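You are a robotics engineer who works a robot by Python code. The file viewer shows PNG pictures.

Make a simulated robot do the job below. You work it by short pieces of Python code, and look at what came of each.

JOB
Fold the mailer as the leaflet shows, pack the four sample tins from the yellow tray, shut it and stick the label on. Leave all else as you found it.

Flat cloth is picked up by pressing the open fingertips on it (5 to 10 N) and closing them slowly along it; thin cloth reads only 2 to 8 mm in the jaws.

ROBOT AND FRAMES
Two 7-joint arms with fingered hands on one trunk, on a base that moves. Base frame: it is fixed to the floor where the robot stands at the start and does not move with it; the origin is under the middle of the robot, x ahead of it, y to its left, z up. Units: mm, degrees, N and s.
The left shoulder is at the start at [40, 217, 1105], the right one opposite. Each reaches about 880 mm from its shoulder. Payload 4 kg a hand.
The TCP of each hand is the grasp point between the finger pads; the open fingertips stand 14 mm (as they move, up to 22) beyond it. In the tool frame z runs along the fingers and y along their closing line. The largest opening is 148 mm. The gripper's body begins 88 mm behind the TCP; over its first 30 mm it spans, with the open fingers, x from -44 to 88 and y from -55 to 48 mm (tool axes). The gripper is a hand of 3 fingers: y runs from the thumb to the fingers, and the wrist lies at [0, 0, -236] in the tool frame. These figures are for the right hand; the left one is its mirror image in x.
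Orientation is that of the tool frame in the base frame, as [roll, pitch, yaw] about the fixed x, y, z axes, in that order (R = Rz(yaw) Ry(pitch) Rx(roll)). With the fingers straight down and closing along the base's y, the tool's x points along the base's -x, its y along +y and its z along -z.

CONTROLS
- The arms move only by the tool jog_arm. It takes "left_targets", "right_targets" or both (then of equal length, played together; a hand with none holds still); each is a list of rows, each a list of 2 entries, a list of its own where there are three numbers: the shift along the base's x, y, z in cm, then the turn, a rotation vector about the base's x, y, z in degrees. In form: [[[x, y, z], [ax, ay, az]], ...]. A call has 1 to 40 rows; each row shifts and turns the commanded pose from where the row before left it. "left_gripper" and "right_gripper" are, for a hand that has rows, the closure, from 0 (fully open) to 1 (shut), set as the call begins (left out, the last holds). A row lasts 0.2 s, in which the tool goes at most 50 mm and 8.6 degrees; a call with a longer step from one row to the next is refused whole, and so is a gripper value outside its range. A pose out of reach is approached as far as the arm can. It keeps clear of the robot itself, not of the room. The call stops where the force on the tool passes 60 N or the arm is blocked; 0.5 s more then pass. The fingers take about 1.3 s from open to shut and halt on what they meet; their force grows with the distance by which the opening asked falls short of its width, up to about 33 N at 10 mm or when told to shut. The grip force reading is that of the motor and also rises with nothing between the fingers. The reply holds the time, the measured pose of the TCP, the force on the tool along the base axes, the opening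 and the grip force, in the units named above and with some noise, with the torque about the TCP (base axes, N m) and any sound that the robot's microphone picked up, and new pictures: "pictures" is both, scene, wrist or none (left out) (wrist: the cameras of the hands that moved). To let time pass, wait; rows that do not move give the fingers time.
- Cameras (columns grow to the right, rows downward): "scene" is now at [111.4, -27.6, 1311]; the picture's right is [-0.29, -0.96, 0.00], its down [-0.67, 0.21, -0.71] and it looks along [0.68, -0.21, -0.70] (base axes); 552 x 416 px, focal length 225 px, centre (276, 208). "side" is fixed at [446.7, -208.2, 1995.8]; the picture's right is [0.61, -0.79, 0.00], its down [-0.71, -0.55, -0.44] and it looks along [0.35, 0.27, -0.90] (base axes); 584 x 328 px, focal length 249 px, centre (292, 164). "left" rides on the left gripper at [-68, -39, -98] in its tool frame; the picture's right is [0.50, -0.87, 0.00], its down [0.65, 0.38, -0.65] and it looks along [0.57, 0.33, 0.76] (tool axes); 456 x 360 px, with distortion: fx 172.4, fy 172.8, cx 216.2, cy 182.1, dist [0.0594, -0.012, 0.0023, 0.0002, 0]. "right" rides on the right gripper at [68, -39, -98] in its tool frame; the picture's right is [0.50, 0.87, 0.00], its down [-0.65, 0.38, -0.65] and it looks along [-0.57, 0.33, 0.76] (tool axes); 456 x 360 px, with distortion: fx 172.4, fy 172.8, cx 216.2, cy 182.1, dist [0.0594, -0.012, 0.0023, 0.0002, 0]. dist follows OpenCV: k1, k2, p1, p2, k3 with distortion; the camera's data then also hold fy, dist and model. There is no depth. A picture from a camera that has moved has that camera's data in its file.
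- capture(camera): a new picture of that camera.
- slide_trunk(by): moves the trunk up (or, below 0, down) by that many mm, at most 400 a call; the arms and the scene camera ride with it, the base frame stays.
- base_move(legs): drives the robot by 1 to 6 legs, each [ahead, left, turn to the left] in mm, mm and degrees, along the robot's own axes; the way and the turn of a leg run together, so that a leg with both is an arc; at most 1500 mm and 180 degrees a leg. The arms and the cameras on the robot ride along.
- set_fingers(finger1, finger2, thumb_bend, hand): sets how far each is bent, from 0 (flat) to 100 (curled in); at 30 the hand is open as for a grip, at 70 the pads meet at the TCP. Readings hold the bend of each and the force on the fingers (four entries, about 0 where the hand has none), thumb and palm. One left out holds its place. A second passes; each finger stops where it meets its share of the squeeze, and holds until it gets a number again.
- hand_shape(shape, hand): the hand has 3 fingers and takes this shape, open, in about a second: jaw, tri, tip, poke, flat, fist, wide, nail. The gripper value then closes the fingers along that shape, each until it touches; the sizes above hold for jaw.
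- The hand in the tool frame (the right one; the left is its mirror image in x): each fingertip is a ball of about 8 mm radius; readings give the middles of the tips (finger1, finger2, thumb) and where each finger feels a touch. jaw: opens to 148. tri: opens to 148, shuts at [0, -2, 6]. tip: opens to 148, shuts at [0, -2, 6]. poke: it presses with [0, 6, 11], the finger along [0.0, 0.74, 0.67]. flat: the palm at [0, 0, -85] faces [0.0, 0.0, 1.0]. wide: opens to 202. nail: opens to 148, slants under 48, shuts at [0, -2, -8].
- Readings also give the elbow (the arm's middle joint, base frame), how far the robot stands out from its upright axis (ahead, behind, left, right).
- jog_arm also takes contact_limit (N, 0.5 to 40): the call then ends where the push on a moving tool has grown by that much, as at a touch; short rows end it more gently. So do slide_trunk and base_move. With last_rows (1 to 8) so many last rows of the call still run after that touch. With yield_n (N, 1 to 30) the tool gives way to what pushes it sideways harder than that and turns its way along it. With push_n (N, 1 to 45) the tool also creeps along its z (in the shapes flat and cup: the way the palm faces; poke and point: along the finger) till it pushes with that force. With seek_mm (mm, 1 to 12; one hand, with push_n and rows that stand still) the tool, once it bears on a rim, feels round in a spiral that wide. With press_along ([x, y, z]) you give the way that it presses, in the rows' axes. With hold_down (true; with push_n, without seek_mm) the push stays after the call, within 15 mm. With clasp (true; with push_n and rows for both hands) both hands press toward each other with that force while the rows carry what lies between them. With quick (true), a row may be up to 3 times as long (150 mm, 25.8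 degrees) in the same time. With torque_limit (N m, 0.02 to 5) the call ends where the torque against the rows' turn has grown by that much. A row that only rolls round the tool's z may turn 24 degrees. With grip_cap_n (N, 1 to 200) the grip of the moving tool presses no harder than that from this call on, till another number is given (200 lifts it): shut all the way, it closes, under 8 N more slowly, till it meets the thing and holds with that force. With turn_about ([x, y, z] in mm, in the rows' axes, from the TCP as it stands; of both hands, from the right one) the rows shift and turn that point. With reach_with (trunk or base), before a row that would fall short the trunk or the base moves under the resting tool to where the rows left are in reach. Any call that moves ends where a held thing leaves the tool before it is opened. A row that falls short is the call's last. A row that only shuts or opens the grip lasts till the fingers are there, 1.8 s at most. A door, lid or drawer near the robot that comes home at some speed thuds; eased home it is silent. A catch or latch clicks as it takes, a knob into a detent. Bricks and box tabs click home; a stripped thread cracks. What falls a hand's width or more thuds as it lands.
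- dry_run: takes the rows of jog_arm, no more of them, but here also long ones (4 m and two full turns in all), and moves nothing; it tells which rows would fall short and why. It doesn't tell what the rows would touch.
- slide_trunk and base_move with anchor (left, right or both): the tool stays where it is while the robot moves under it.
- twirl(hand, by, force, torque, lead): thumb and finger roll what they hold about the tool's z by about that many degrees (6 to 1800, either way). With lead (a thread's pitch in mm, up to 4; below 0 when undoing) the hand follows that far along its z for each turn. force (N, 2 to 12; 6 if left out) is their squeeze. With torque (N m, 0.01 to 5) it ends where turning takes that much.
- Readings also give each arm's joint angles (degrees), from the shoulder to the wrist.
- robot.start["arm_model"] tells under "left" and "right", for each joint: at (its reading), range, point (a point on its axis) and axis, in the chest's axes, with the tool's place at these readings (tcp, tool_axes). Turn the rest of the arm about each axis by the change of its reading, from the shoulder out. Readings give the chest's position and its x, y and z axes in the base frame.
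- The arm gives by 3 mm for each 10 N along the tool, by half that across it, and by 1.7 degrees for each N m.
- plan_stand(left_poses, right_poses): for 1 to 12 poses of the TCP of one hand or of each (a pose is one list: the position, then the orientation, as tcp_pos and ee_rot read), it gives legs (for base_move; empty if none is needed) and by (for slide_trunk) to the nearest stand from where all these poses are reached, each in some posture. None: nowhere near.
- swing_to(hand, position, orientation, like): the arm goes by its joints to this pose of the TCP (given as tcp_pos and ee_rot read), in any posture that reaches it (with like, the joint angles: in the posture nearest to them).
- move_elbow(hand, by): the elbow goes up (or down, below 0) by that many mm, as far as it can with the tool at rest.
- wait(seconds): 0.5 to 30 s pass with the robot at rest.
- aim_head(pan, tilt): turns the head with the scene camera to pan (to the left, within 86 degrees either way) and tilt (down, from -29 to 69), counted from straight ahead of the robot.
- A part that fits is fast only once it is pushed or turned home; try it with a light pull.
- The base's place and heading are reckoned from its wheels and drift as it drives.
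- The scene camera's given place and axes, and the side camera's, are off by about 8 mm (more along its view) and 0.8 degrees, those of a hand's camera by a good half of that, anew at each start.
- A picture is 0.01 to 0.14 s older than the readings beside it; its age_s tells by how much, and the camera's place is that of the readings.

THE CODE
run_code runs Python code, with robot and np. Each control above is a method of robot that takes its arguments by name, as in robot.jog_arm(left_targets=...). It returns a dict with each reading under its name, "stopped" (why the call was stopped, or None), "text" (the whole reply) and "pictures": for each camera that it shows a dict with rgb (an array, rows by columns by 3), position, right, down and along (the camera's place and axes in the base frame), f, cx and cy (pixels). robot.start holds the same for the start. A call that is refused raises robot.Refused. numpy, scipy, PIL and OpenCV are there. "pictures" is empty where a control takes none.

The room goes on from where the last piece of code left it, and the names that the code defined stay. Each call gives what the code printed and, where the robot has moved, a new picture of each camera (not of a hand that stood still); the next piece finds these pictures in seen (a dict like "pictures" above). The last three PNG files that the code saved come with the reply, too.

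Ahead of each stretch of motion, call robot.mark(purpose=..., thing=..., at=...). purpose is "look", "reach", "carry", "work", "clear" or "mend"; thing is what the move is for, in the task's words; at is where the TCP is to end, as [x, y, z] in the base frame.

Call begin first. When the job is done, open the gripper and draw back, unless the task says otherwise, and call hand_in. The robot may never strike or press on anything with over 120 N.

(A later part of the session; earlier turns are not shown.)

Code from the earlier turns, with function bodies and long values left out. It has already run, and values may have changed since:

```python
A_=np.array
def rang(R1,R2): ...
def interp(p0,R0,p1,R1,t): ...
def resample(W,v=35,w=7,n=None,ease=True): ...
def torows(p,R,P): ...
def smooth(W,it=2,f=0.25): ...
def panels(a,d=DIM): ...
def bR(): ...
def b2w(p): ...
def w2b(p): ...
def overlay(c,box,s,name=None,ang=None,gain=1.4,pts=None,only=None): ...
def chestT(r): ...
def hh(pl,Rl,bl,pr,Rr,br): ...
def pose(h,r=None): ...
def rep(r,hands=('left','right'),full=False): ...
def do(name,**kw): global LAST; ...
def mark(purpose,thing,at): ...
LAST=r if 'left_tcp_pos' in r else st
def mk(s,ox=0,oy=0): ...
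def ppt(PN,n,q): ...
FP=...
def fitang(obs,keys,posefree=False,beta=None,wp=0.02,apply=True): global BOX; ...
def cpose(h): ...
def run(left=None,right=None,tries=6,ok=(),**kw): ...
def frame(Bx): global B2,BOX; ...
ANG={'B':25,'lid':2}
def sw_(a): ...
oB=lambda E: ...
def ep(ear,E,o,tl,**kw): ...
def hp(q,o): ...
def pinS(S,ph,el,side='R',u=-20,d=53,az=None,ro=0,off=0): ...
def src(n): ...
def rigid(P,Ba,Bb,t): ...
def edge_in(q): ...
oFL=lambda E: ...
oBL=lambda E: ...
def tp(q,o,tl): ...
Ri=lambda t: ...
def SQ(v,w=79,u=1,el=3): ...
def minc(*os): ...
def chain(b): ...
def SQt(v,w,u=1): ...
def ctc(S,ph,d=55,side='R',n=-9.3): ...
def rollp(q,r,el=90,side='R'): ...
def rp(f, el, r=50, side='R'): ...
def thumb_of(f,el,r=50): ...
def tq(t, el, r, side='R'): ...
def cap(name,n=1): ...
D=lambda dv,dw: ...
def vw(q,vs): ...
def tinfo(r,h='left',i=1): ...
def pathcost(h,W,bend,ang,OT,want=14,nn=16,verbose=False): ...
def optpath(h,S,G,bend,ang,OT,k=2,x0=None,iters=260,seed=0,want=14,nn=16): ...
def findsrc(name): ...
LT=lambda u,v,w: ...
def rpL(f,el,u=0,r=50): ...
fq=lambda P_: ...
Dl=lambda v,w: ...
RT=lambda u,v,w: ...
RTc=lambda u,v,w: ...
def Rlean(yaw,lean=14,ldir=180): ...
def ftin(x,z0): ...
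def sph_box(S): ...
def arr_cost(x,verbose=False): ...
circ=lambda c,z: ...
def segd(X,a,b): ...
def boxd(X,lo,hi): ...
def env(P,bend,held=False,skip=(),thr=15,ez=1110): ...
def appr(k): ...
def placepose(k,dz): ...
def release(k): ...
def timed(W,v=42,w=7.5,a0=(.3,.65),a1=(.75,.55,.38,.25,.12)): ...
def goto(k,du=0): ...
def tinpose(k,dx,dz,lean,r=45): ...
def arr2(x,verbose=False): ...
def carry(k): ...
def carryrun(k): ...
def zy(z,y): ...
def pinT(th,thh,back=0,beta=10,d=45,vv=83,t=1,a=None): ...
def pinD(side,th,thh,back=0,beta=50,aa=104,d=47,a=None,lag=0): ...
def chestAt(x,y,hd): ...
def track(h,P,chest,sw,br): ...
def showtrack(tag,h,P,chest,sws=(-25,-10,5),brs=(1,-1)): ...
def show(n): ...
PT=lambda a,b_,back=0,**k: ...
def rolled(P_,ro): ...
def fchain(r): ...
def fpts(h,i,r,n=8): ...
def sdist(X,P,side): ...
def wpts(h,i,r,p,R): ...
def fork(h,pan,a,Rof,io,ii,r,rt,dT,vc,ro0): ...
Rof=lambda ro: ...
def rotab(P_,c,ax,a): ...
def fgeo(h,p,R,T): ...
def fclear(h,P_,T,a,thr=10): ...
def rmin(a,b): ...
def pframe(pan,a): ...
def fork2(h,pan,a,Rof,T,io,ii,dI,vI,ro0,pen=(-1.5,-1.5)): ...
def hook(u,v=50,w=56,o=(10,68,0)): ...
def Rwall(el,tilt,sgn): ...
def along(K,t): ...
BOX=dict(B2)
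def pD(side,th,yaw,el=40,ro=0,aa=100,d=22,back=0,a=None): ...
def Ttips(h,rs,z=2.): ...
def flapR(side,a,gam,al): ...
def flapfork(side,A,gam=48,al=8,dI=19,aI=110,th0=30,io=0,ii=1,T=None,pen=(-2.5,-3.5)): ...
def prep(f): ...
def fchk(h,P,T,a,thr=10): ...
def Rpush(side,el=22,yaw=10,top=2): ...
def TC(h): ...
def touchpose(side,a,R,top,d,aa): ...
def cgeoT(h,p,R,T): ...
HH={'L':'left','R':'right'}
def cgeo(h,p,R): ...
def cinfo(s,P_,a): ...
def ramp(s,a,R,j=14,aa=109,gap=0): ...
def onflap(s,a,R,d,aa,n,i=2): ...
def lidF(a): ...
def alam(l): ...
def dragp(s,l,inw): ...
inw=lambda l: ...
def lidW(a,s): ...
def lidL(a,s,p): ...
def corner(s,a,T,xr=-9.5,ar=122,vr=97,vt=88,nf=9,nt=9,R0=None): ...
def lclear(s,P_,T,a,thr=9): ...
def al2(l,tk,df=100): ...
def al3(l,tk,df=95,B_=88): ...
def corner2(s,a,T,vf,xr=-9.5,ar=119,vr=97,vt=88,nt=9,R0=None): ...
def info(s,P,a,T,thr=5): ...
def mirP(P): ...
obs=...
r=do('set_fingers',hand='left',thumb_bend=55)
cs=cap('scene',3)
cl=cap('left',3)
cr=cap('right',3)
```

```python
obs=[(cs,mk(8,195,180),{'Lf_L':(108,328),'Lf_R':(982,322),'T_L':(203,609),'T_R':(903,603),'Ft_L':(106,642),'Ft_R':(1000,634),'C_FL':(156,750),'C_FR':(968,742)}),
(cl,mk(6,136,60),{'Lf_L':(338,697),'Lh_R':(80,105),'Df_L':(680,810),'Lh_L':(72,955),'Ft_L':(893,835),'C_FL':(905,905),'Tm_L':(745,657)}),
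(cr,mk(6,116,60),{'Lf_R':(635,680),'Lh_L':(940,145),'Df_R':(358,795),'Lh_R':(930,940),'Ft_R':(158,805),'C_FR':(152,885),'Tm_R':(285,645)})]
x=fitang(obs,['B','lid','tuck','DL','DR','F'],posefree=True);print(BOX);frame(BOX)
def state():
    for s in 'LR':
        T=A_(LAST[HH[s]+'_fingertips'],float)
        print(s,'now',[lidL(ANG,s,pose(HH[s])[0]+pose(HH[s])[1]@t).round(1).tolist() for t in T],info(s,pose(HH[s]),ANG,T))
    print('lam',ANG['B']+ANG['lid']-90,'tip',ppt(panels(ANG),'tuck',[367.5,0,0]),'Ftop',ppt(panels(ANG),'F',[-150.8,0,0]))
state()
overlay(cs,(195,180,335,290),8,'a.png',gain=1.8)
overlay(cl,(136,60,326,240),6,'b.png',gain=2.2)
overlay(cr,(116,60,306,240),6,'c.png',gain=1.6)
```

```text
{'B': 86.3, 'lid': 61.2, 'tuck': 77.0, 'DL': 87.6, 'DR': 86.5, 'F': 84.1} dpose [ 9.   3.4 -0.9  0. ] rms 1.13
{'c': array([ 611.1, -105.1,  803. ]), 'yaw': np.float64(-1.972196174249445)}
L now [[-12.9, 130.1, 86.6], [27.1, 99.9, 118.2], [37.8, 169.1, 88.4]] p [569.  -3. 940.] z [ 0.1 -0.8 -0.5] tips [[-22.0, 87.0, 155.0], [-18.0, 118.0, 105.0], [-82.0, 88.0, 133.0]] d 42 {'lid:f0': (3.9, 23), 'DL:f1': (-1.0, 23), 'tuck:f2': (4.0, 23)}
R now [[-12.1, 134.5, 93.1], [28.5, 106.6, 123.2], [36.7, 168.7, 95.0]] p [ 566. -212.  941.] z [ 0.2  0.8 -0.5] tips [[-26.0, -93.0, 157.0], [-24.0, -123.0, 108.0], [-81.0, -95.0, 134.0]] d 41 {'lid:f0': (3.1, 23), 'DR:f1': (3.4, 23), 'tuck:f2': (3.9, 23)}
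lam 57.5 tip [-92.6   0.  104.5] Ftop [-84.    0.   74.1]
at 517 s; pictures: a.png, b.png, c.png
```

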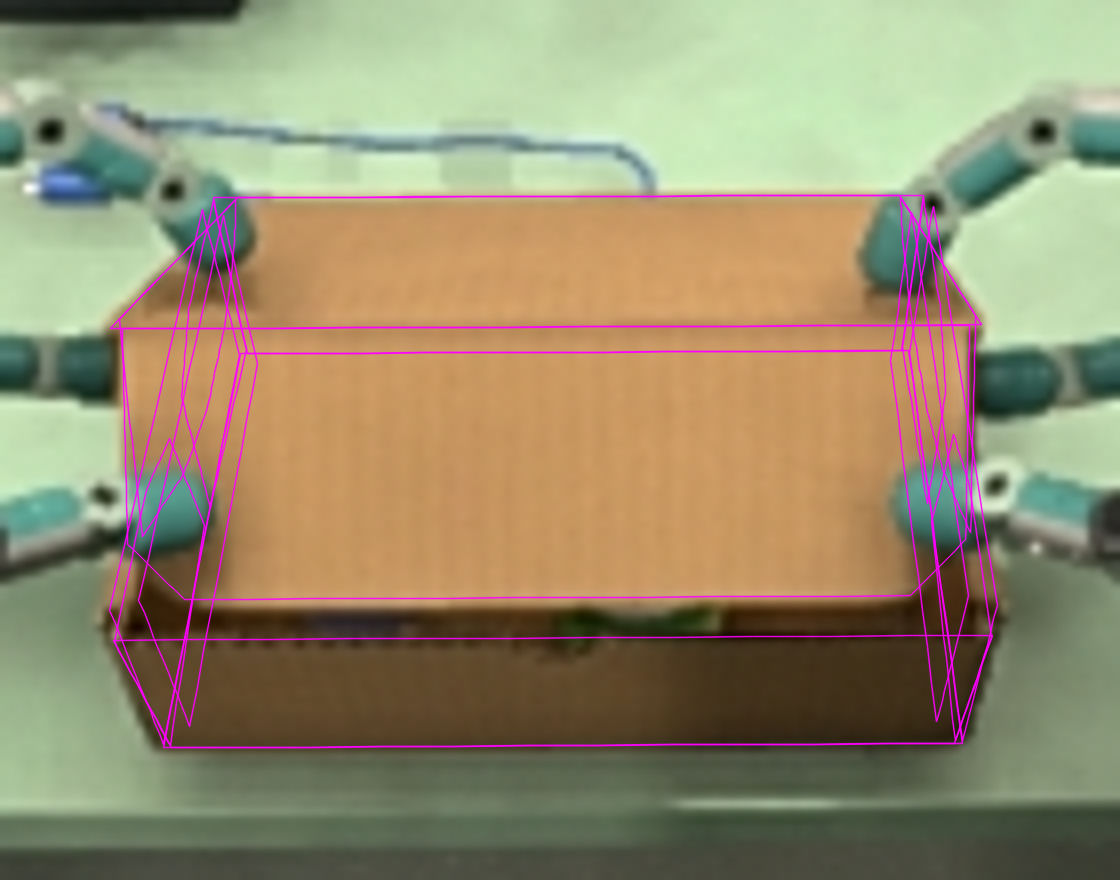

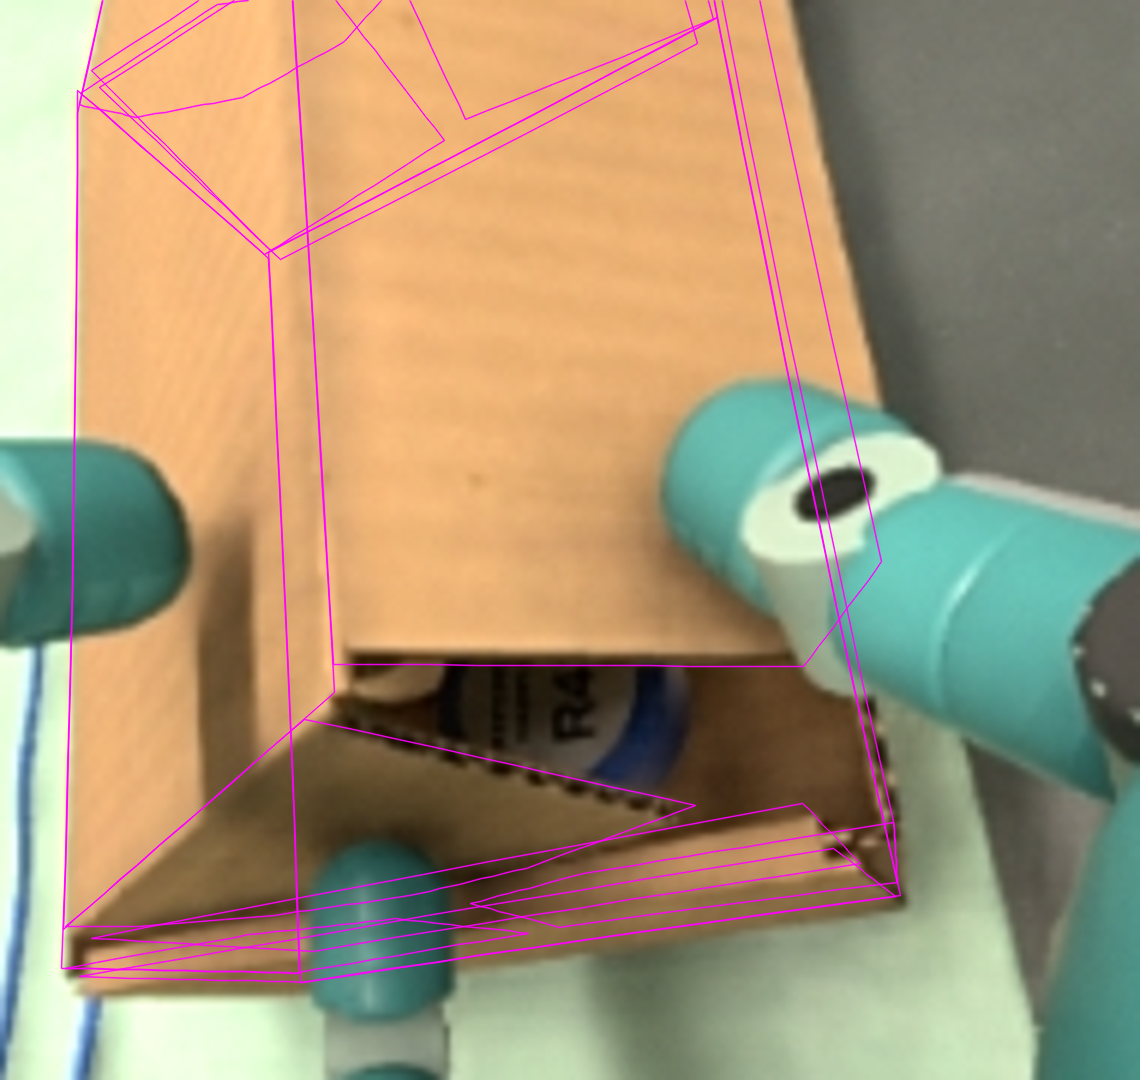

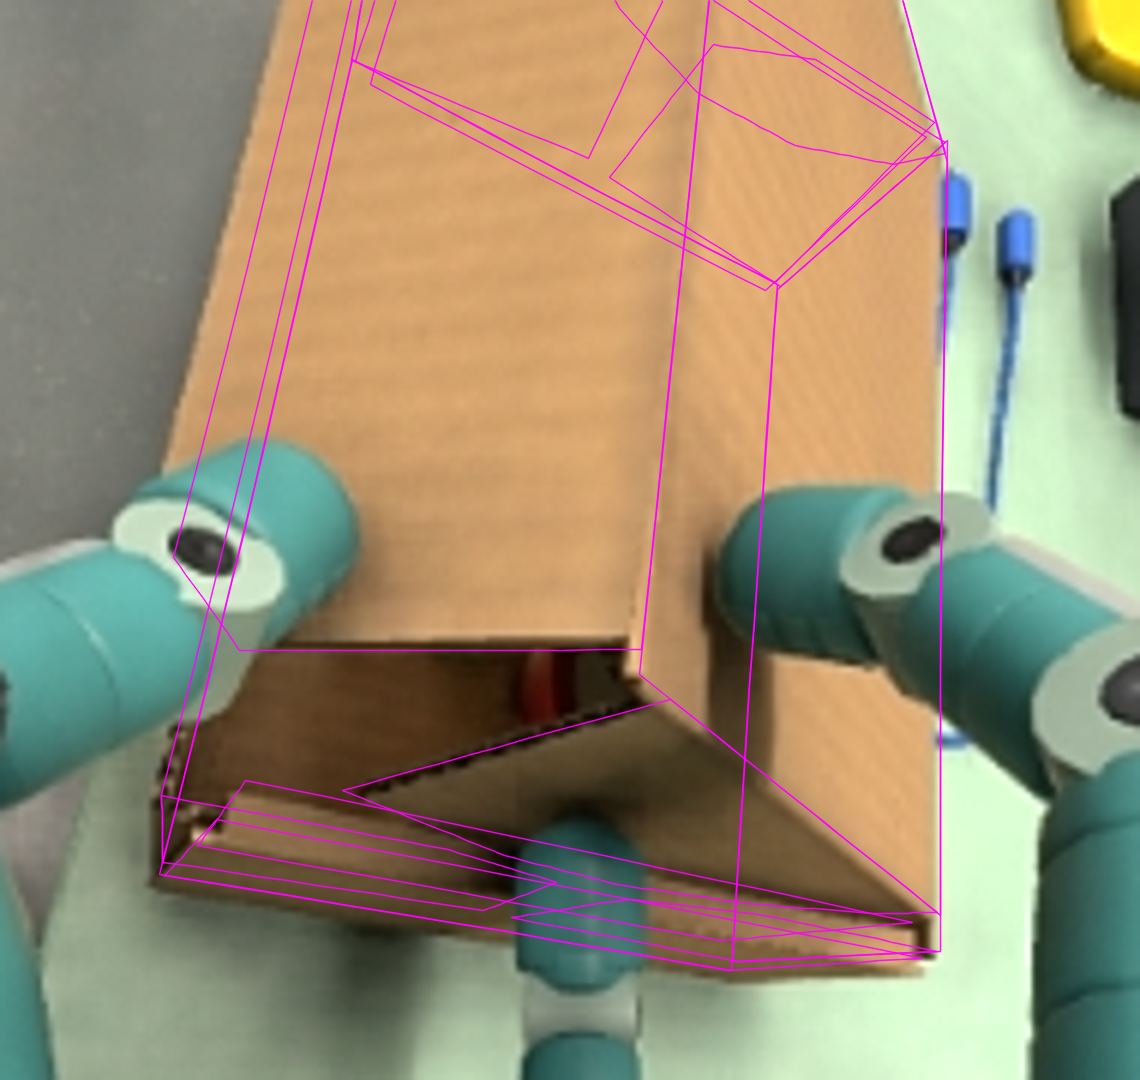

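```python
ANG.update(tuck=72)
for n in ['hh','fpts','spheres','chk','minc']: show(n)
for r_ in (38,63,75): print(r_,fpts('left',2,r_)[::3].round(0).tolist(),fpts('left',2,r_)[-1].round(0))
print(LAST['left_grip_width'],LAST['left_shape'])
```

```text
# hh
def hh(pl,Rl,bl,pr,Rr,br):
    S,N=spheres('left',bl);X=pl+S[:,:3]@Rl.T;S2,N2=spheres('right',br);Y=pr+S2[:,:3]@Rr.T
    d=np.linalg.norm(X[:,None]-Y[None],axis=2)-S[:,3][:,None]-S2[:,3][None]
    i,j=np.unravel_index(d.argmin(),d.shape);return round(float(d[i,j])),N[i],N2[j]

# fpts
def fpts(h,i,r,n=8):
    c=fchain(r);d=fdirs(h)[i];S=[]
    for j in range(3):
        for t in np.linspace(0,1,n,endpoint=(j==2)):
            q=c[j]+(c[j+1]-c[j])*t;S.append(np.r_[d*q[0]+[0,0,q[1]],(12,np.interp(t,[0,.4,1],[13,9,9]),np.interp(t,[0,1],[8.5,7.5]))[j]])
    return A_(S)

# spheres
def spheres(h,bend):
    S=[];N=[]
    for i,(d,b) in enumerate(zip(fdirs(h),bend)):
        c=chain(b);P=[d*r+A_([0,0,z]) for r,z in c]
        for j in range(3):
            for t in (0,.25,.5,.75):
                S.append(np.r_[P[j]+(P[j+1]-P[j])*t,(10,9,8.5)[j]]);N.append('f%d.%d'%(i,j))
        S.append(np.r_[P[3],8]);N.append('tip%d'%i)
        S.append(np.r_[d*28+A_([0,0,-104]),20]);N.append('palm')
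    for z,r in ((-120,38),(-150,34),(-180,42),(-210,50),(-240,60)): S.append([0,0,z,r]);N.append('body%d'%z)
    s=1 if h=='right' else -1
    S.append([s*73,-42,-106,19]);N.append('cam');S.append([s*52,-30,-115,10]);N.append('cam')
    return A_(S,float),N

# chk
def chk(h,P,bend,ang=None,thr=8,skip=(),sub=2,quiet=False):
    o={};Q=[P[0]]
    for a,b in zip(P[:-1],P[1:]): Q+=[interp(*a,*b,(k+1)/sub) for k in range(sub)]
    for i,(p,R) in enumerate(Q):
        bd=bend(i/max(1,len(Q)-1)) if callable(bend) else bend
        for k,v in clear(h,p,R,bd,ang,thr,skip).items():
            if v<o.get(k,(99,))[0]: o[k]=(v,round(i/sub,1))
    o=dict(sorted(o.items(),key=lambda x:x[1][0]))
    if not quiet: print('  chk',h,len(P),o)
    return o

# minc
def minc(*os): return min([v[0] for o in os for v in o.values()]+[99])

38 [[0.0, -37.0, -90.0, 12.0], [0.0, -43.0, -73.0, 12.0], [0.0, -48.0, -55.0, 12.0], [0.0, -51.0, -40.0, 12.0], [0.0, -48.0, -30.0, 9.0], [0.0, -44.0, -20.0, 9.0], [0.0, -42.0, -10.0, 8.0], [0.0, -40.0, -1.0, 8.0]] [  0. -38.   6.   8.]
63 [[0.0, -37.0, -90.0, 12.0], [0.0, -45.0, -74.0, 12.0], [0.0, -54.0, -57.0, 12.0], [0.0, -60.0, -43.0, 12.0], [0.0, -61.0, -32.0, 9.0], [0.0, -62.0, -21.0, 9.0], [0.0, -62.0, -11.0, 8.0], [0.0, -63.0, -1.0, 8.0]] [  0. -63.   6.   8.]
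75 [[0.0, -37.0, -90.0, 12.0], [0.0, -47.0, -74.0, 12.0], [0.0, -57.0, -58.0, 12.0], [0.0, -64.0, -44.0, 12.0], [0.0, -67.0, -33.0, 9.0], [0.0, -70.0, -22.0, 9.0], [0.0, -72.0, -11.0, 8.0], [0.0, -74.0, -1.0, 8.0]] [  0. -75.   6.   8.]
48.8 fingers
at 517 s; pictures: none, as the robot has not moved
```

```python
def al3(l,tk,df=88,B_=86.3): return {**ANG,'B':B_,'lid':l+90-B_,'tuck':tk,'DL':df,'DR':df}
TR=A_(LAST['right_fingertips'],float)
RR0=corner2('R',al3(56,62),TR,123,ar=121,vr=91,vt=92,R0=pose('right')[1])
print('R rest',info('R',RR0,al3(56,62),TR,7),rang(RR0[1],pose('right')[1]))
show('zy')
Rb=zy(bR()@A_([0.04,-0.42,-0.9]),bR()@A_([1,0,0.04]))
TL63=Ttips('left',[63,63,63],6.)
pb=b2w(A_([93.5,-94,50.]))-Rb@A_(TL63[2])
print('backstop',pb,w2b(pb),fclear('left',(pb,Rb),TL63,ANG,12),[w2b(pb+Rb@A_(t)).round(0).tolist() for t in TL63])
p0,R0=cpose('left')
W=[(p0,R0),(p0-R0[:,2]*48+[0,0,14],R0),(b2w(A_([55,150,205.])),interp(p0,R0,pb,Rb,.45)[1]),(b2w(A_([160,20,150.])),interp(p0,R0,pb,Rb,.9)[1]),(pb-Rb[:,2]*55+bR()[:,0]*8,Rb),(pb,Rb)]
PLb=timed(smooth(W),v=40,w=7.5);print(len(PLb))
fchk('left',PLb[1:],TL63,al3(56,62),12)
print([hh(*P,[40]*3,*RR0,[59,54,53]) for P in PLb[-8:]])
PRb=resample([cpose('right'),RR0],n=5);PRb+= [RR0]*(len(PLb)-5)
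d=robot.dry_run(left_targets=torows(*cpose('left'),PLb),right_targets=torows(*cpose('right'),PRb));print(d['text'])
for P in PLb[:4]: print(w2b(P[0]).round(0),fclear('left',P,TL63,al3(56,62),12))
SEQ=[(56,80,125,120,90,92),(57,95,127,119,89,93),(62,102,130,116,88,94),(70,100,132,104,87,94)]
QR=[]
for l,tk,vf,ar,vr,vt in SEQ:
    a=al3(l,tk);P=corner2('R',a,TR,vf,ar=ar,vr=vr,vt=vt,R0=(QR[-1][1] if QR else RR0[1]));QR.append(P)
    print(l,tk,info('R',P,a,TR,7),'tip',ppt(panels(a),'tuck',[368,0,0]).round(0),hh(pb,Rb,[40]*3,*P,[59,54,53]))
showtrack('R','right',[RR0]+QR,chestT(LAST),brs=(1,))
```

```text
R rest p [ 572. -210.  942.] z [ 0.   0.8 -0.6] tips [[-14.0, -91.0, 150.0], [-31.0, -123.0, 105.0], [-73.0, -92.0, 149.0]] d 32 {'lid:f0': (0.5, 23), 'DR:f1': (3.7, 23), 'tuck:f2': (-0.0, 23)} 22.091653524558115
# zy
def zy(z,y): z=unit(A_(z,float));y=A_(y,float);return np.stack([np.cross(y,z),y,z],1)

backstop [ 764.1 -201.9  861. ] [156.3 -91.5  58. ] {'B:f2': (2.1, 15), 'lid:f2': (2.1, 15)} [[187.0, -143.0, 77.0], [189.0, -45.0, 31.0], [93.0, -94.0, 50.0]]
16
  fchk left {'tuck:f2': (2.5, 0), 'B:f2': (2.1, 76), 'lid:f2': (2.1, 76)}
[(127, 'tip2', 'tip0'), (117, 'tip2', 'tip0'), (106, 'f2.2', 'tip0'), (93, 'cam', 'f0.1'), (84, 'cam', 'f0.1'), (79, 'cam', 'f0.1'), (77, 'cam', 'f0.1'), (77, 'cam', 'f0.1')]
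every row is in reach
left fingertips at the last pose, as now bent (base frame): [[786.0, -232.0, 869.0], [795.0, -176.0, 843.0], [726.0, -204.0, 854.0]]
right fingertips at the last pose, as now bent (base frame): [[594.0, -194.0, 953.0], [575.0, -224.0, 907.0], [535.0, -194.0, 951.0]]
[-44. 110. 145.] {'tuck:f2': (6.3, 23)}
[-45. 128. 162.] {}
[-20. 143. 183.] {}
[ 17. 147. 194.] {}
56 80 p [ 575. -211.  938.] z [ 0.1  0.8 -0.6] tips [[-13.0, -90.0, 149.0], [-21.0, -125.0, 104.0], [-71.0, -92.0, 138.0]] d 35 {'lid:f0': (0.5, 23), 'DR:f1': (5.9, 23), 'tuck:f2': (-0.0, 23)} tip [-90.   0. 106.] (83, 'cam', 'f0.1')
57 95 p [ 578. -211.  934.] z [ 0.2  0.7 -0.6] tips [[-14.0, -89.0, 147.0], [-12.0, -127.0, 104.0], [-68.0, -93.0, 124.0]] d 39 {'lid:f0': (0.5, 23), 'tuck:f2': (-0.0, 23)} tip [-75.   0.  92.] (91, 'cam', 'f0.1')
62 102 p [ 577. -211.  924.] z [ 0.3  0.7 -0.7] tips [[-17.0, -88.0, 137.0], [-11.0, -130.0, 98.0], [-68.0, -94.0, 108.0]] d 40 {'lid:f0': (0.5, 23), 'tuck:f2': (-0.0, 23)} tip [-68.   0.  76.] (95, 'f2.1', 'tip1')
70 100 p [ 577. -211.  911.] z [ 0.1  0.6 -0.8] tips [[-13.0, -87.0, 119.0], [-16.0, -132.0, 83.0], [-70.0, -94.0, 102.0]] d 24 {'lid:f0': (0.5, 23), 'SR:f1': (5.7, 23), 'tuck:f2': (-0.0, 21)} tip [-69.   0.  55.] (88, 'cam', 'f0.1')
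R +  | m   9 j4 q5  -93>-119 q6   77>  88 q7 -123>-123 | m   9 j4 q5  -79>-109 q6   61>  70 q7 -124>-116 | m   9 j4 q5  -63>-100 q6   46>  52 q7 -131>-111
at 517 s; pictures: scene, side
```

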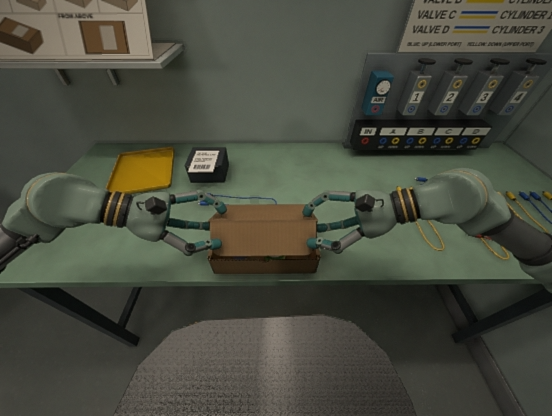

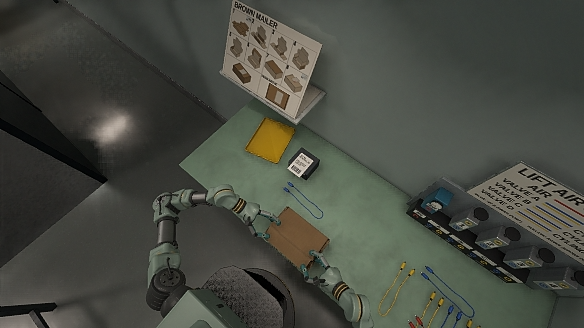

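```python
RR0=corner2('R',al3(56,66),TR,123,ar=121,vr=91,vt=92,R0=pose('right')[1])
pb=b2w(A_([101,-94,50.]))-Rb@A_(TL63[2])
W=[(p0,R0),(p0-R0[:,2]*48+[0,0,14],R0),(b2w(A_([55,150,205.])),interp(p0,R0,pb,Rb,.45)[1]),(b2w(A_([165,20,150.])),interp(p0,R0,pb,Rb,.9)[1]),(pb-Rb[:,2]*55+bR()[:,0]*8,Rb),(pb,Rb)]
PLb=timed(smooth(W),v=40,w=7.5)
PRb=resample([cpose('right'),RR0],n=4,ease=False);PRb+= [RR0]*(len(PLb)-4)
mark('reach','back wall of the mailer, to stop it sliding',pb)
r=run(left=PLb,right=PRb,check=True,tries=8,left_gripper=0.255)
print(LAST['left_fingertips'],LAST['right_fingertips'])
cs=cap('scene',3);cl=cap('left',3);cr=cap('right',3)
aa=al3(56,66)
overlay(cs,(195,180,335,290),8,'a.png',ang=aa,gain=1.8)
overlay(cl,(0,0,456,360),2.5,'b.png',ang=aa,gain=1.8)
overlay(cr,(116,60,306,240),6,'c.png',ang=aa,gain=1.6)
```

```text
t 521.3 stopped: None
  left p [769.8, -202.1, 861.8] rot [177.3, 25.2, 86.8] F [0.3, 0.9, -0.8] T [0.0, -0.02, -0.01] w 110.4 gf 0.1 bend [41.0, 40.0, 40.0] ff [0.0, 0.0, 0.0, 0.1, 0.8, 0.0]
    q [81.4, 1.4, -75.0, 52.8, -117.2, 90.7, -161.3] elbow [558.7, 91.1, 1056.2] tips(box) [[191.6, -142.3, 77.5], [195.3, -44.6, 30.6], [99.4, -94.4, 50.4]]
  right p [572.8, -208.4, 942.2] rot [-152.9, -50.8, 54.5] F [0.4, -0.2, 1.5] T [0.01, 0.03, -0.04] w 41.9 gf 2.7 bend [59.0, 54.0, 52.0] ff [2.2, 0.5, 0.0, 0.1, 2.1, 0.1]
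    q [52.4, 53.1, -44.2, 121.3, -95.2, 75.4, -122.9] elbow [394.2, -602.0, 974.3] tips(box) [[-12.7, -88.7, 149.5], [-28.6, -120.6, 104.8], [-70.3, -93.4, 148.4]]
  >> left_touch: [-, -, [-0.9, -75.1, -20.1]]
  >> right_touch: [[18.4, 12.5, 9.8], [-30.7, 23.0, 15.9], [-3.5, -33.1, 7.6]]
  >> left joints allow a turn about the tool's z of: [10.0, -350.0]
  >> right joints allow a turn about the tool's z of: [300.0, -40.0]
   cmd-meas left [ 1.8 -0.  -0.8] 0.3
   cmd-meas right [-0.5 -2.  -1.2] 0.3
[[-53.4, 30.5, 5.9], [55.1, 32.0, 6.8], [-0.3, -62.9, 6.5]] [[24.0, 14.5, 7.3], [-33.0, 18.8, 6.1], [0.6, -38.2, 4.0]]
at 521 s; pictures: scene, right, left, side, a.png, b.png, c.png
```

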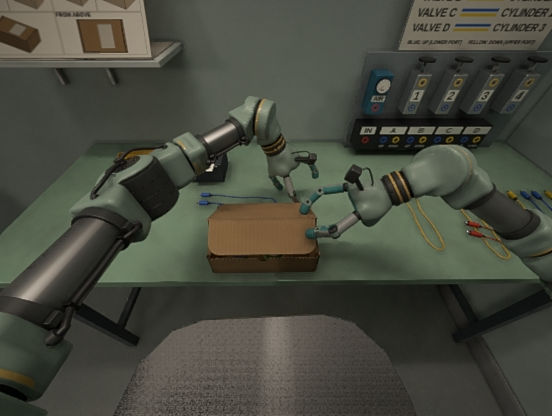

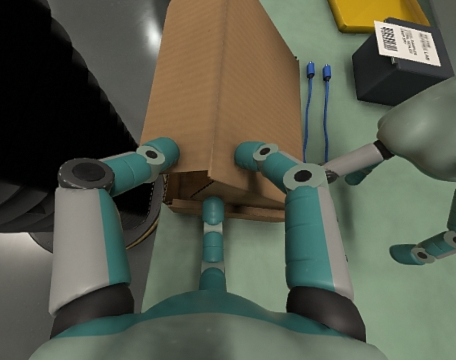

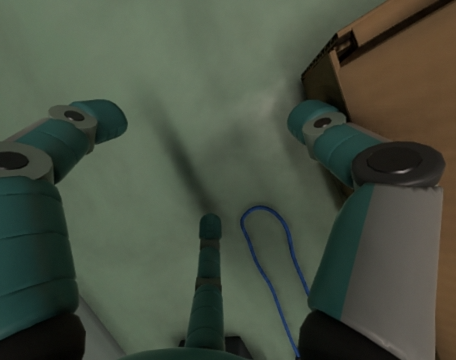

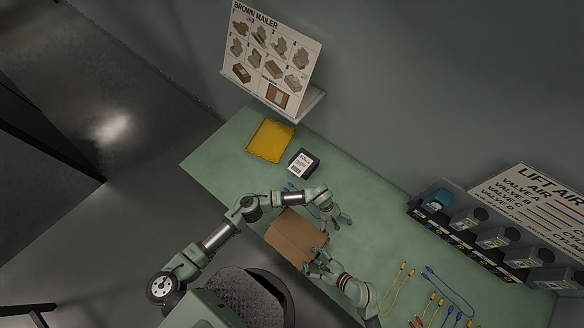

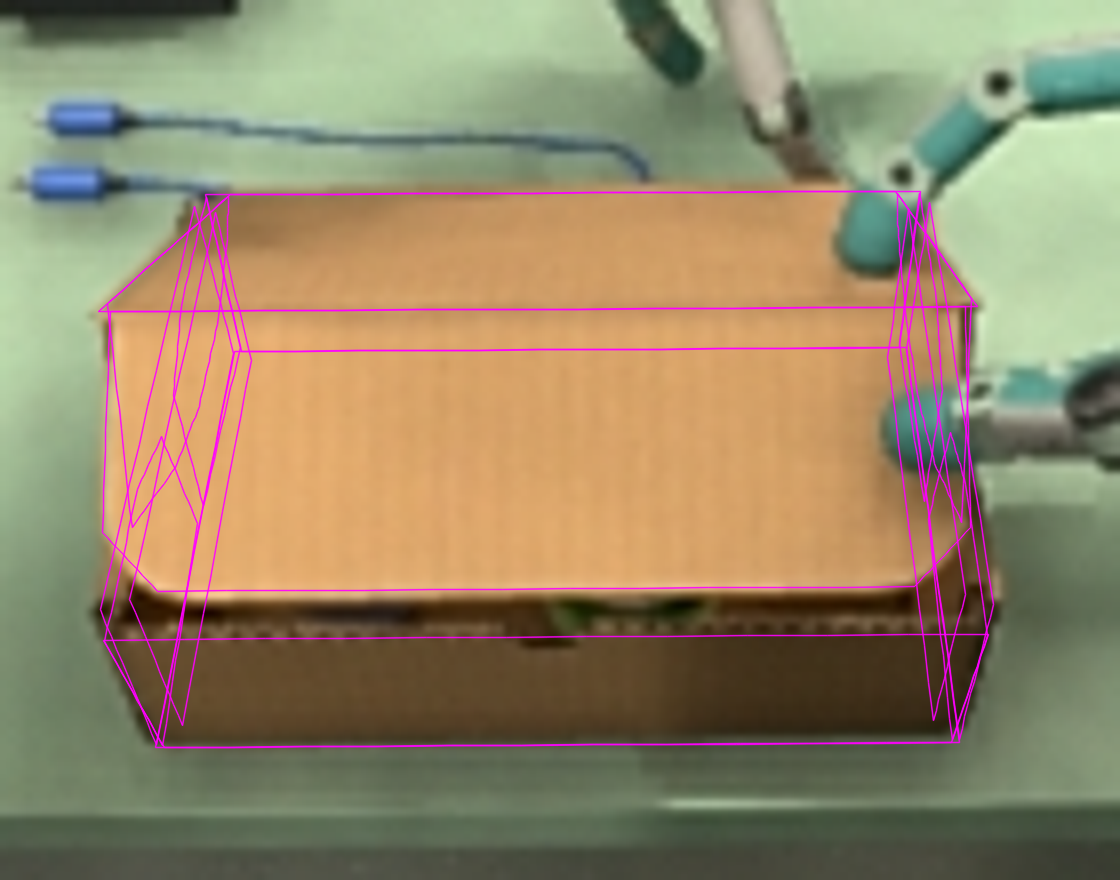

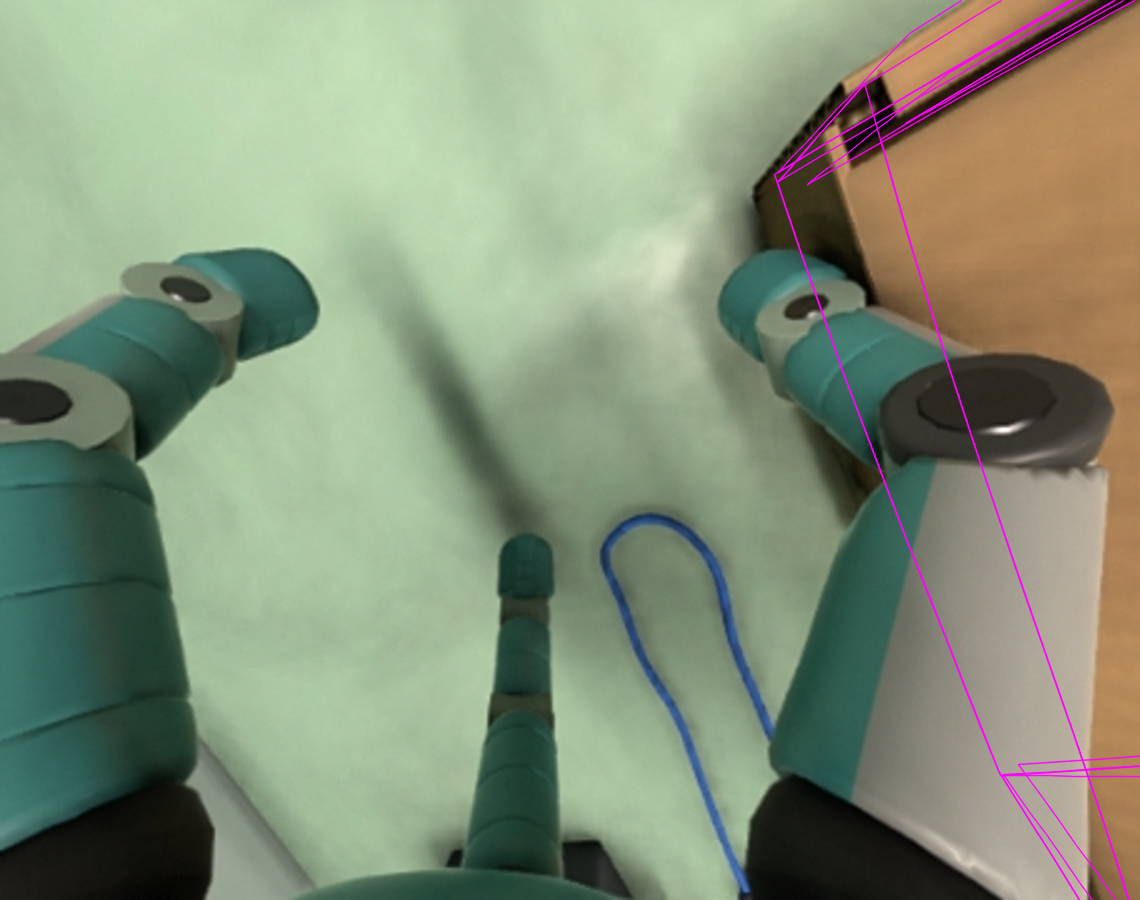

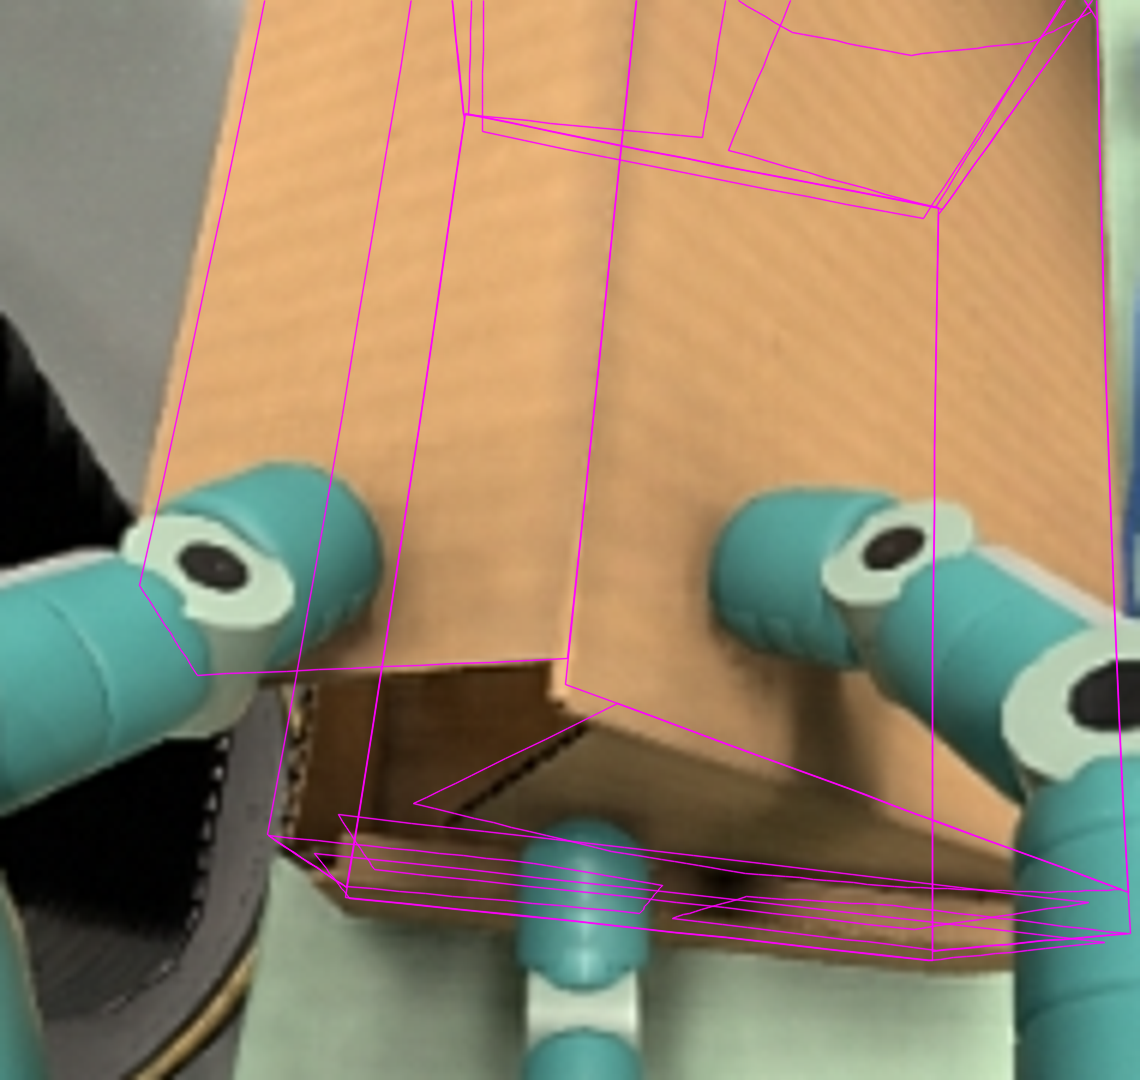

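```python
BOX['c']=A_([613.5,-105.6,803]);BOX['yaw']=-1.6;frame(BOX)
TR=A_(LAST['right_fingertips'],float)
SEQ=[(57,82,125,124,90,93),(58,98,128,125,89,94),(61,102,130,123,88,94)]
QR=[]
for l,tk,vf,ar,vr,vt in SEQ:
    a=al3(l,tk);P=corner2('R',a,TR,vf,ar=ar,vr=vr,vt=vt,R0=(QR[-1][1] if QR else RR0[1]));QR.append(P)
    print(l,tk,info('R',P,a,TR,7),'tip',ppt(panels(a),'tuck',[368,0,0]).round(0))
mark('work','mailer tuck flap',QR[1][0])
r=run(right=resample([cpose('right')]+QR[:2],n=9),check=True,tries=8)
rep(r,['left'])
print(LAST['left_fingertips'],LAST['right_fingertips'])
cs=cap('scene',3);cl=cap('left',3);cr=cap('right',3);cd=cap('side',3)
aa=al3(58,98)
overlay(cs,(195,180,335,290),8,'a.png',ang=aa,gain=1.8)
overlay(cd,(255,190,345,280),10,'b.png',ang=aa,gain=1.8)
overlay(cr,(116,60,306,240),6,'c.png',ang=aa,gain=1.6)
```

```text
57 82 p [ 574. -210.  938.] z [ 0.2  0.8 -0.6] tips [[-18.0, -90.0, 150.0], [-22.0, -125.0, 105.0], [-73.0, -93.0, 133.0]] d 36 {'lid:f0': (0.5, 23), 'DR:f1': (5.9, 23), 'tuck:f2': (0.0, 23)} tip [-88.   0. 101.]
58 98 p [ 576. -211.  934.] z [ 0.4  0.7 -0.6] tips [[-20.0, -89.0, 149.0], [-13.0, -128.0, 107.0], [-69.0, -94.0, 118.0]] d 41 {'lid:f0': (0.5, 23), 'tuck:f2': (0.0, 23)} tip [-72.   0.  88.]
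61 102 p [ 575. -211.  928.] z [ 0.5  0.7 -0.6] tips [[-22.0, -88.0, 142.0], [-13.0, -130.0, 105.0], [-68.0, -94.0, 108.0]] d 42 {'lid:f0': (0.5, 23), 'tuck:f2': (-0.0, 23)} tip [-68.   0.  78.]
t 522.7 stopped: stopped in row 4 (right hand): the held thing left the tool; the commanded pose is now the measured one
  right p [571.2, -208.6, 938.2] rot [-162.1, -52.4, 61.0] F [-3.0, 0.3, 1.9] T [0.04, 0.04, -0.02] w 41.9 gf 2.1 bend [58.0, 54.0, 55.0] ff [1.0, 0.0, 0.1, 0.0, 3.1, 0.0]
    q [52.2, 54.3, -44.6, 124.9, -99.7, 72.8, -121.6] elbow [387.2, -608.5, 980.1] tips(box) [[-17.2, -87.7, 149.4], [-29.0, -120.7, 103.9], [-73.4, -91.7, 138.7]]
  >> left_touch: [-, -, [0.2, -74.9, -18.8]]
  >> right_touch: [[19.5, 11.7, 9.1], -, [-1.9, -30.5, 9.4]]
  >> right joints allow a turn about the tool's z of: [340.0, -50.0]
  >> stopped in row 4 (right hand): the held thing left the tool; the commanded pose is now the measured one
t 524.1 stopped: stopped in row 5 (right hand): the held thing left the tool; the commanded pose is now the measured one
  right p [573.1, -210.4, 939.3] rot [-179.2, -53.6, 73.8] F [-2.5, 1.0, 2.5] T [0.06, 0.0, -0.04] w 37.1 gf 2.8 bend [57.0, 54.0, 56.0] ff [2.4, 0.1, 0.0, 0.1, 3.1, 0.0]
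    q [52.0, 56.1, -45.1, 130.4, -107.9, 69.1, -119.7] elbow [383.1, -612.2, 983.2] tips(box) [[-17.6, -88.2, 154.2], [-22.1, -124.0, 108.0], [-65.2, -95.5, 133.8]]
  >> left_touch: [-, -, [0.2, -74.3, -18.8]]
  >> right_touch: [[22.4, 11.4, 10.6], -, [-1.6, -23.1, 6.9]]
  >> right joints allow a turn about the tool's z of: [340.0, -50.0]
  >> stopped in row 5 (right hand): the held thing left the tool; the commanded pose is now the measured one
t 525.3 stopped: stopped in row 4 (right hand): the held thing left the tool; the commanded pose is now the measured one
  right p [575.5, -210.3, 936.3] rot [170.5, -52.6, 81.5] F [-0.5, -0.2, 0.6] T [0.05, 0.03, 0.02] w 63.2 gf 1.3 bend [58.0, 54.0, 45.0] ff [0.1, 0.0, 0.0, 0.1, 1.0, 0.1]
    q [52.0, 56.8, -46.3, 133.6, -114.5, 67.7, -118.1] elbow [374.7, -618.5, 981.6] tips(box) [[-16.9, -90.4, 150.3], [-17.1, -125.0, 107.4], [-89.9, -86.0, 123.0]]
  >> left_touch: [-, -, [0.2, -76.1, -19.9]]
  >> right_touch: [-, -, [-3.5, -54.8, 11.5]]
  >> right joints allow a turn about the tool's z of: [340.0, -60.0]
  >> stopped in row 4 (right hand): the held thing left the tool; the commanded pose is now the measured one
t 526.5 stopped: None
  right p [576.6, -211.0, 934.5] rot [154.8, -49.3, 93.9] F [-0.5, 0.9, 1.4] T [0.06, 0.1, -0.01] w 62.1 gf 1.1 bend [59.0, 54.0, 46.0] ff [0.1, 0.0, 0.0, 0.0, 1.7, 0.0]
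    q [51.6, 57.6, -48.0, 138.9, -126.0, 66.8, -116.4] elbow [373.6, -617.5, 984.6] tips(box) [[-20.1, -89.1, 150.0], [-11.9, -127.0, 110.2], [-86.2, -87.7, 110.8]]
  >> left_touch: [-, -, [-0.7, -74.3, -19.5]]
  >> right_touch: [-, -, [-3.5, -56.1, 11.3]]
  >> right joints allow a turn about the tool's z of: [340.0, -60.0]
   cmd-meas right [-0.6 -0.  -0.8] 0.4
t 526.5 stopped: None
  left p [769.8, -202.0, 862.0] rot [177.4, 25.2, 86.9] F [2.3, -0.3, 1.5] T [-0.02, 0.11, -0.05] w 110.2 gf 0.0 bend [41.0, 40.0, 40.0] ff [0.0, 0.0, 0.0, 0.0, 1.9, 0.0]
    q [81.4, 1.3, -75.0, 52.5, -117.2, 90.8, -161.5] elbow [558.7, 91.1, 1056.2] tips(box) [[188.3, -143.0, 77.7], [192.4, -45.3, 30.7], [96.3, -94.6, 50.7]]
  >> left_touch: [-, -, [-0.7, -74.3, -19.5]]
  >> right_touch: [-, -, [-3.5, -56.1, 11.3]]
  >> right joints allow a turn about the tool's z of: [340.0, -60.0]
[[-53.4, 30.5, 5.9], [55.1, 32.0, 6.8], [-0.3, -62.9, 6.5]] [[24.4, 14.0, 6.6], [-30.9, 19.5, 5.5], [-0.3, -58.8, 7.0]]
at 527 s; pictures: scene, right, side, a.png, b.png, c.png
```

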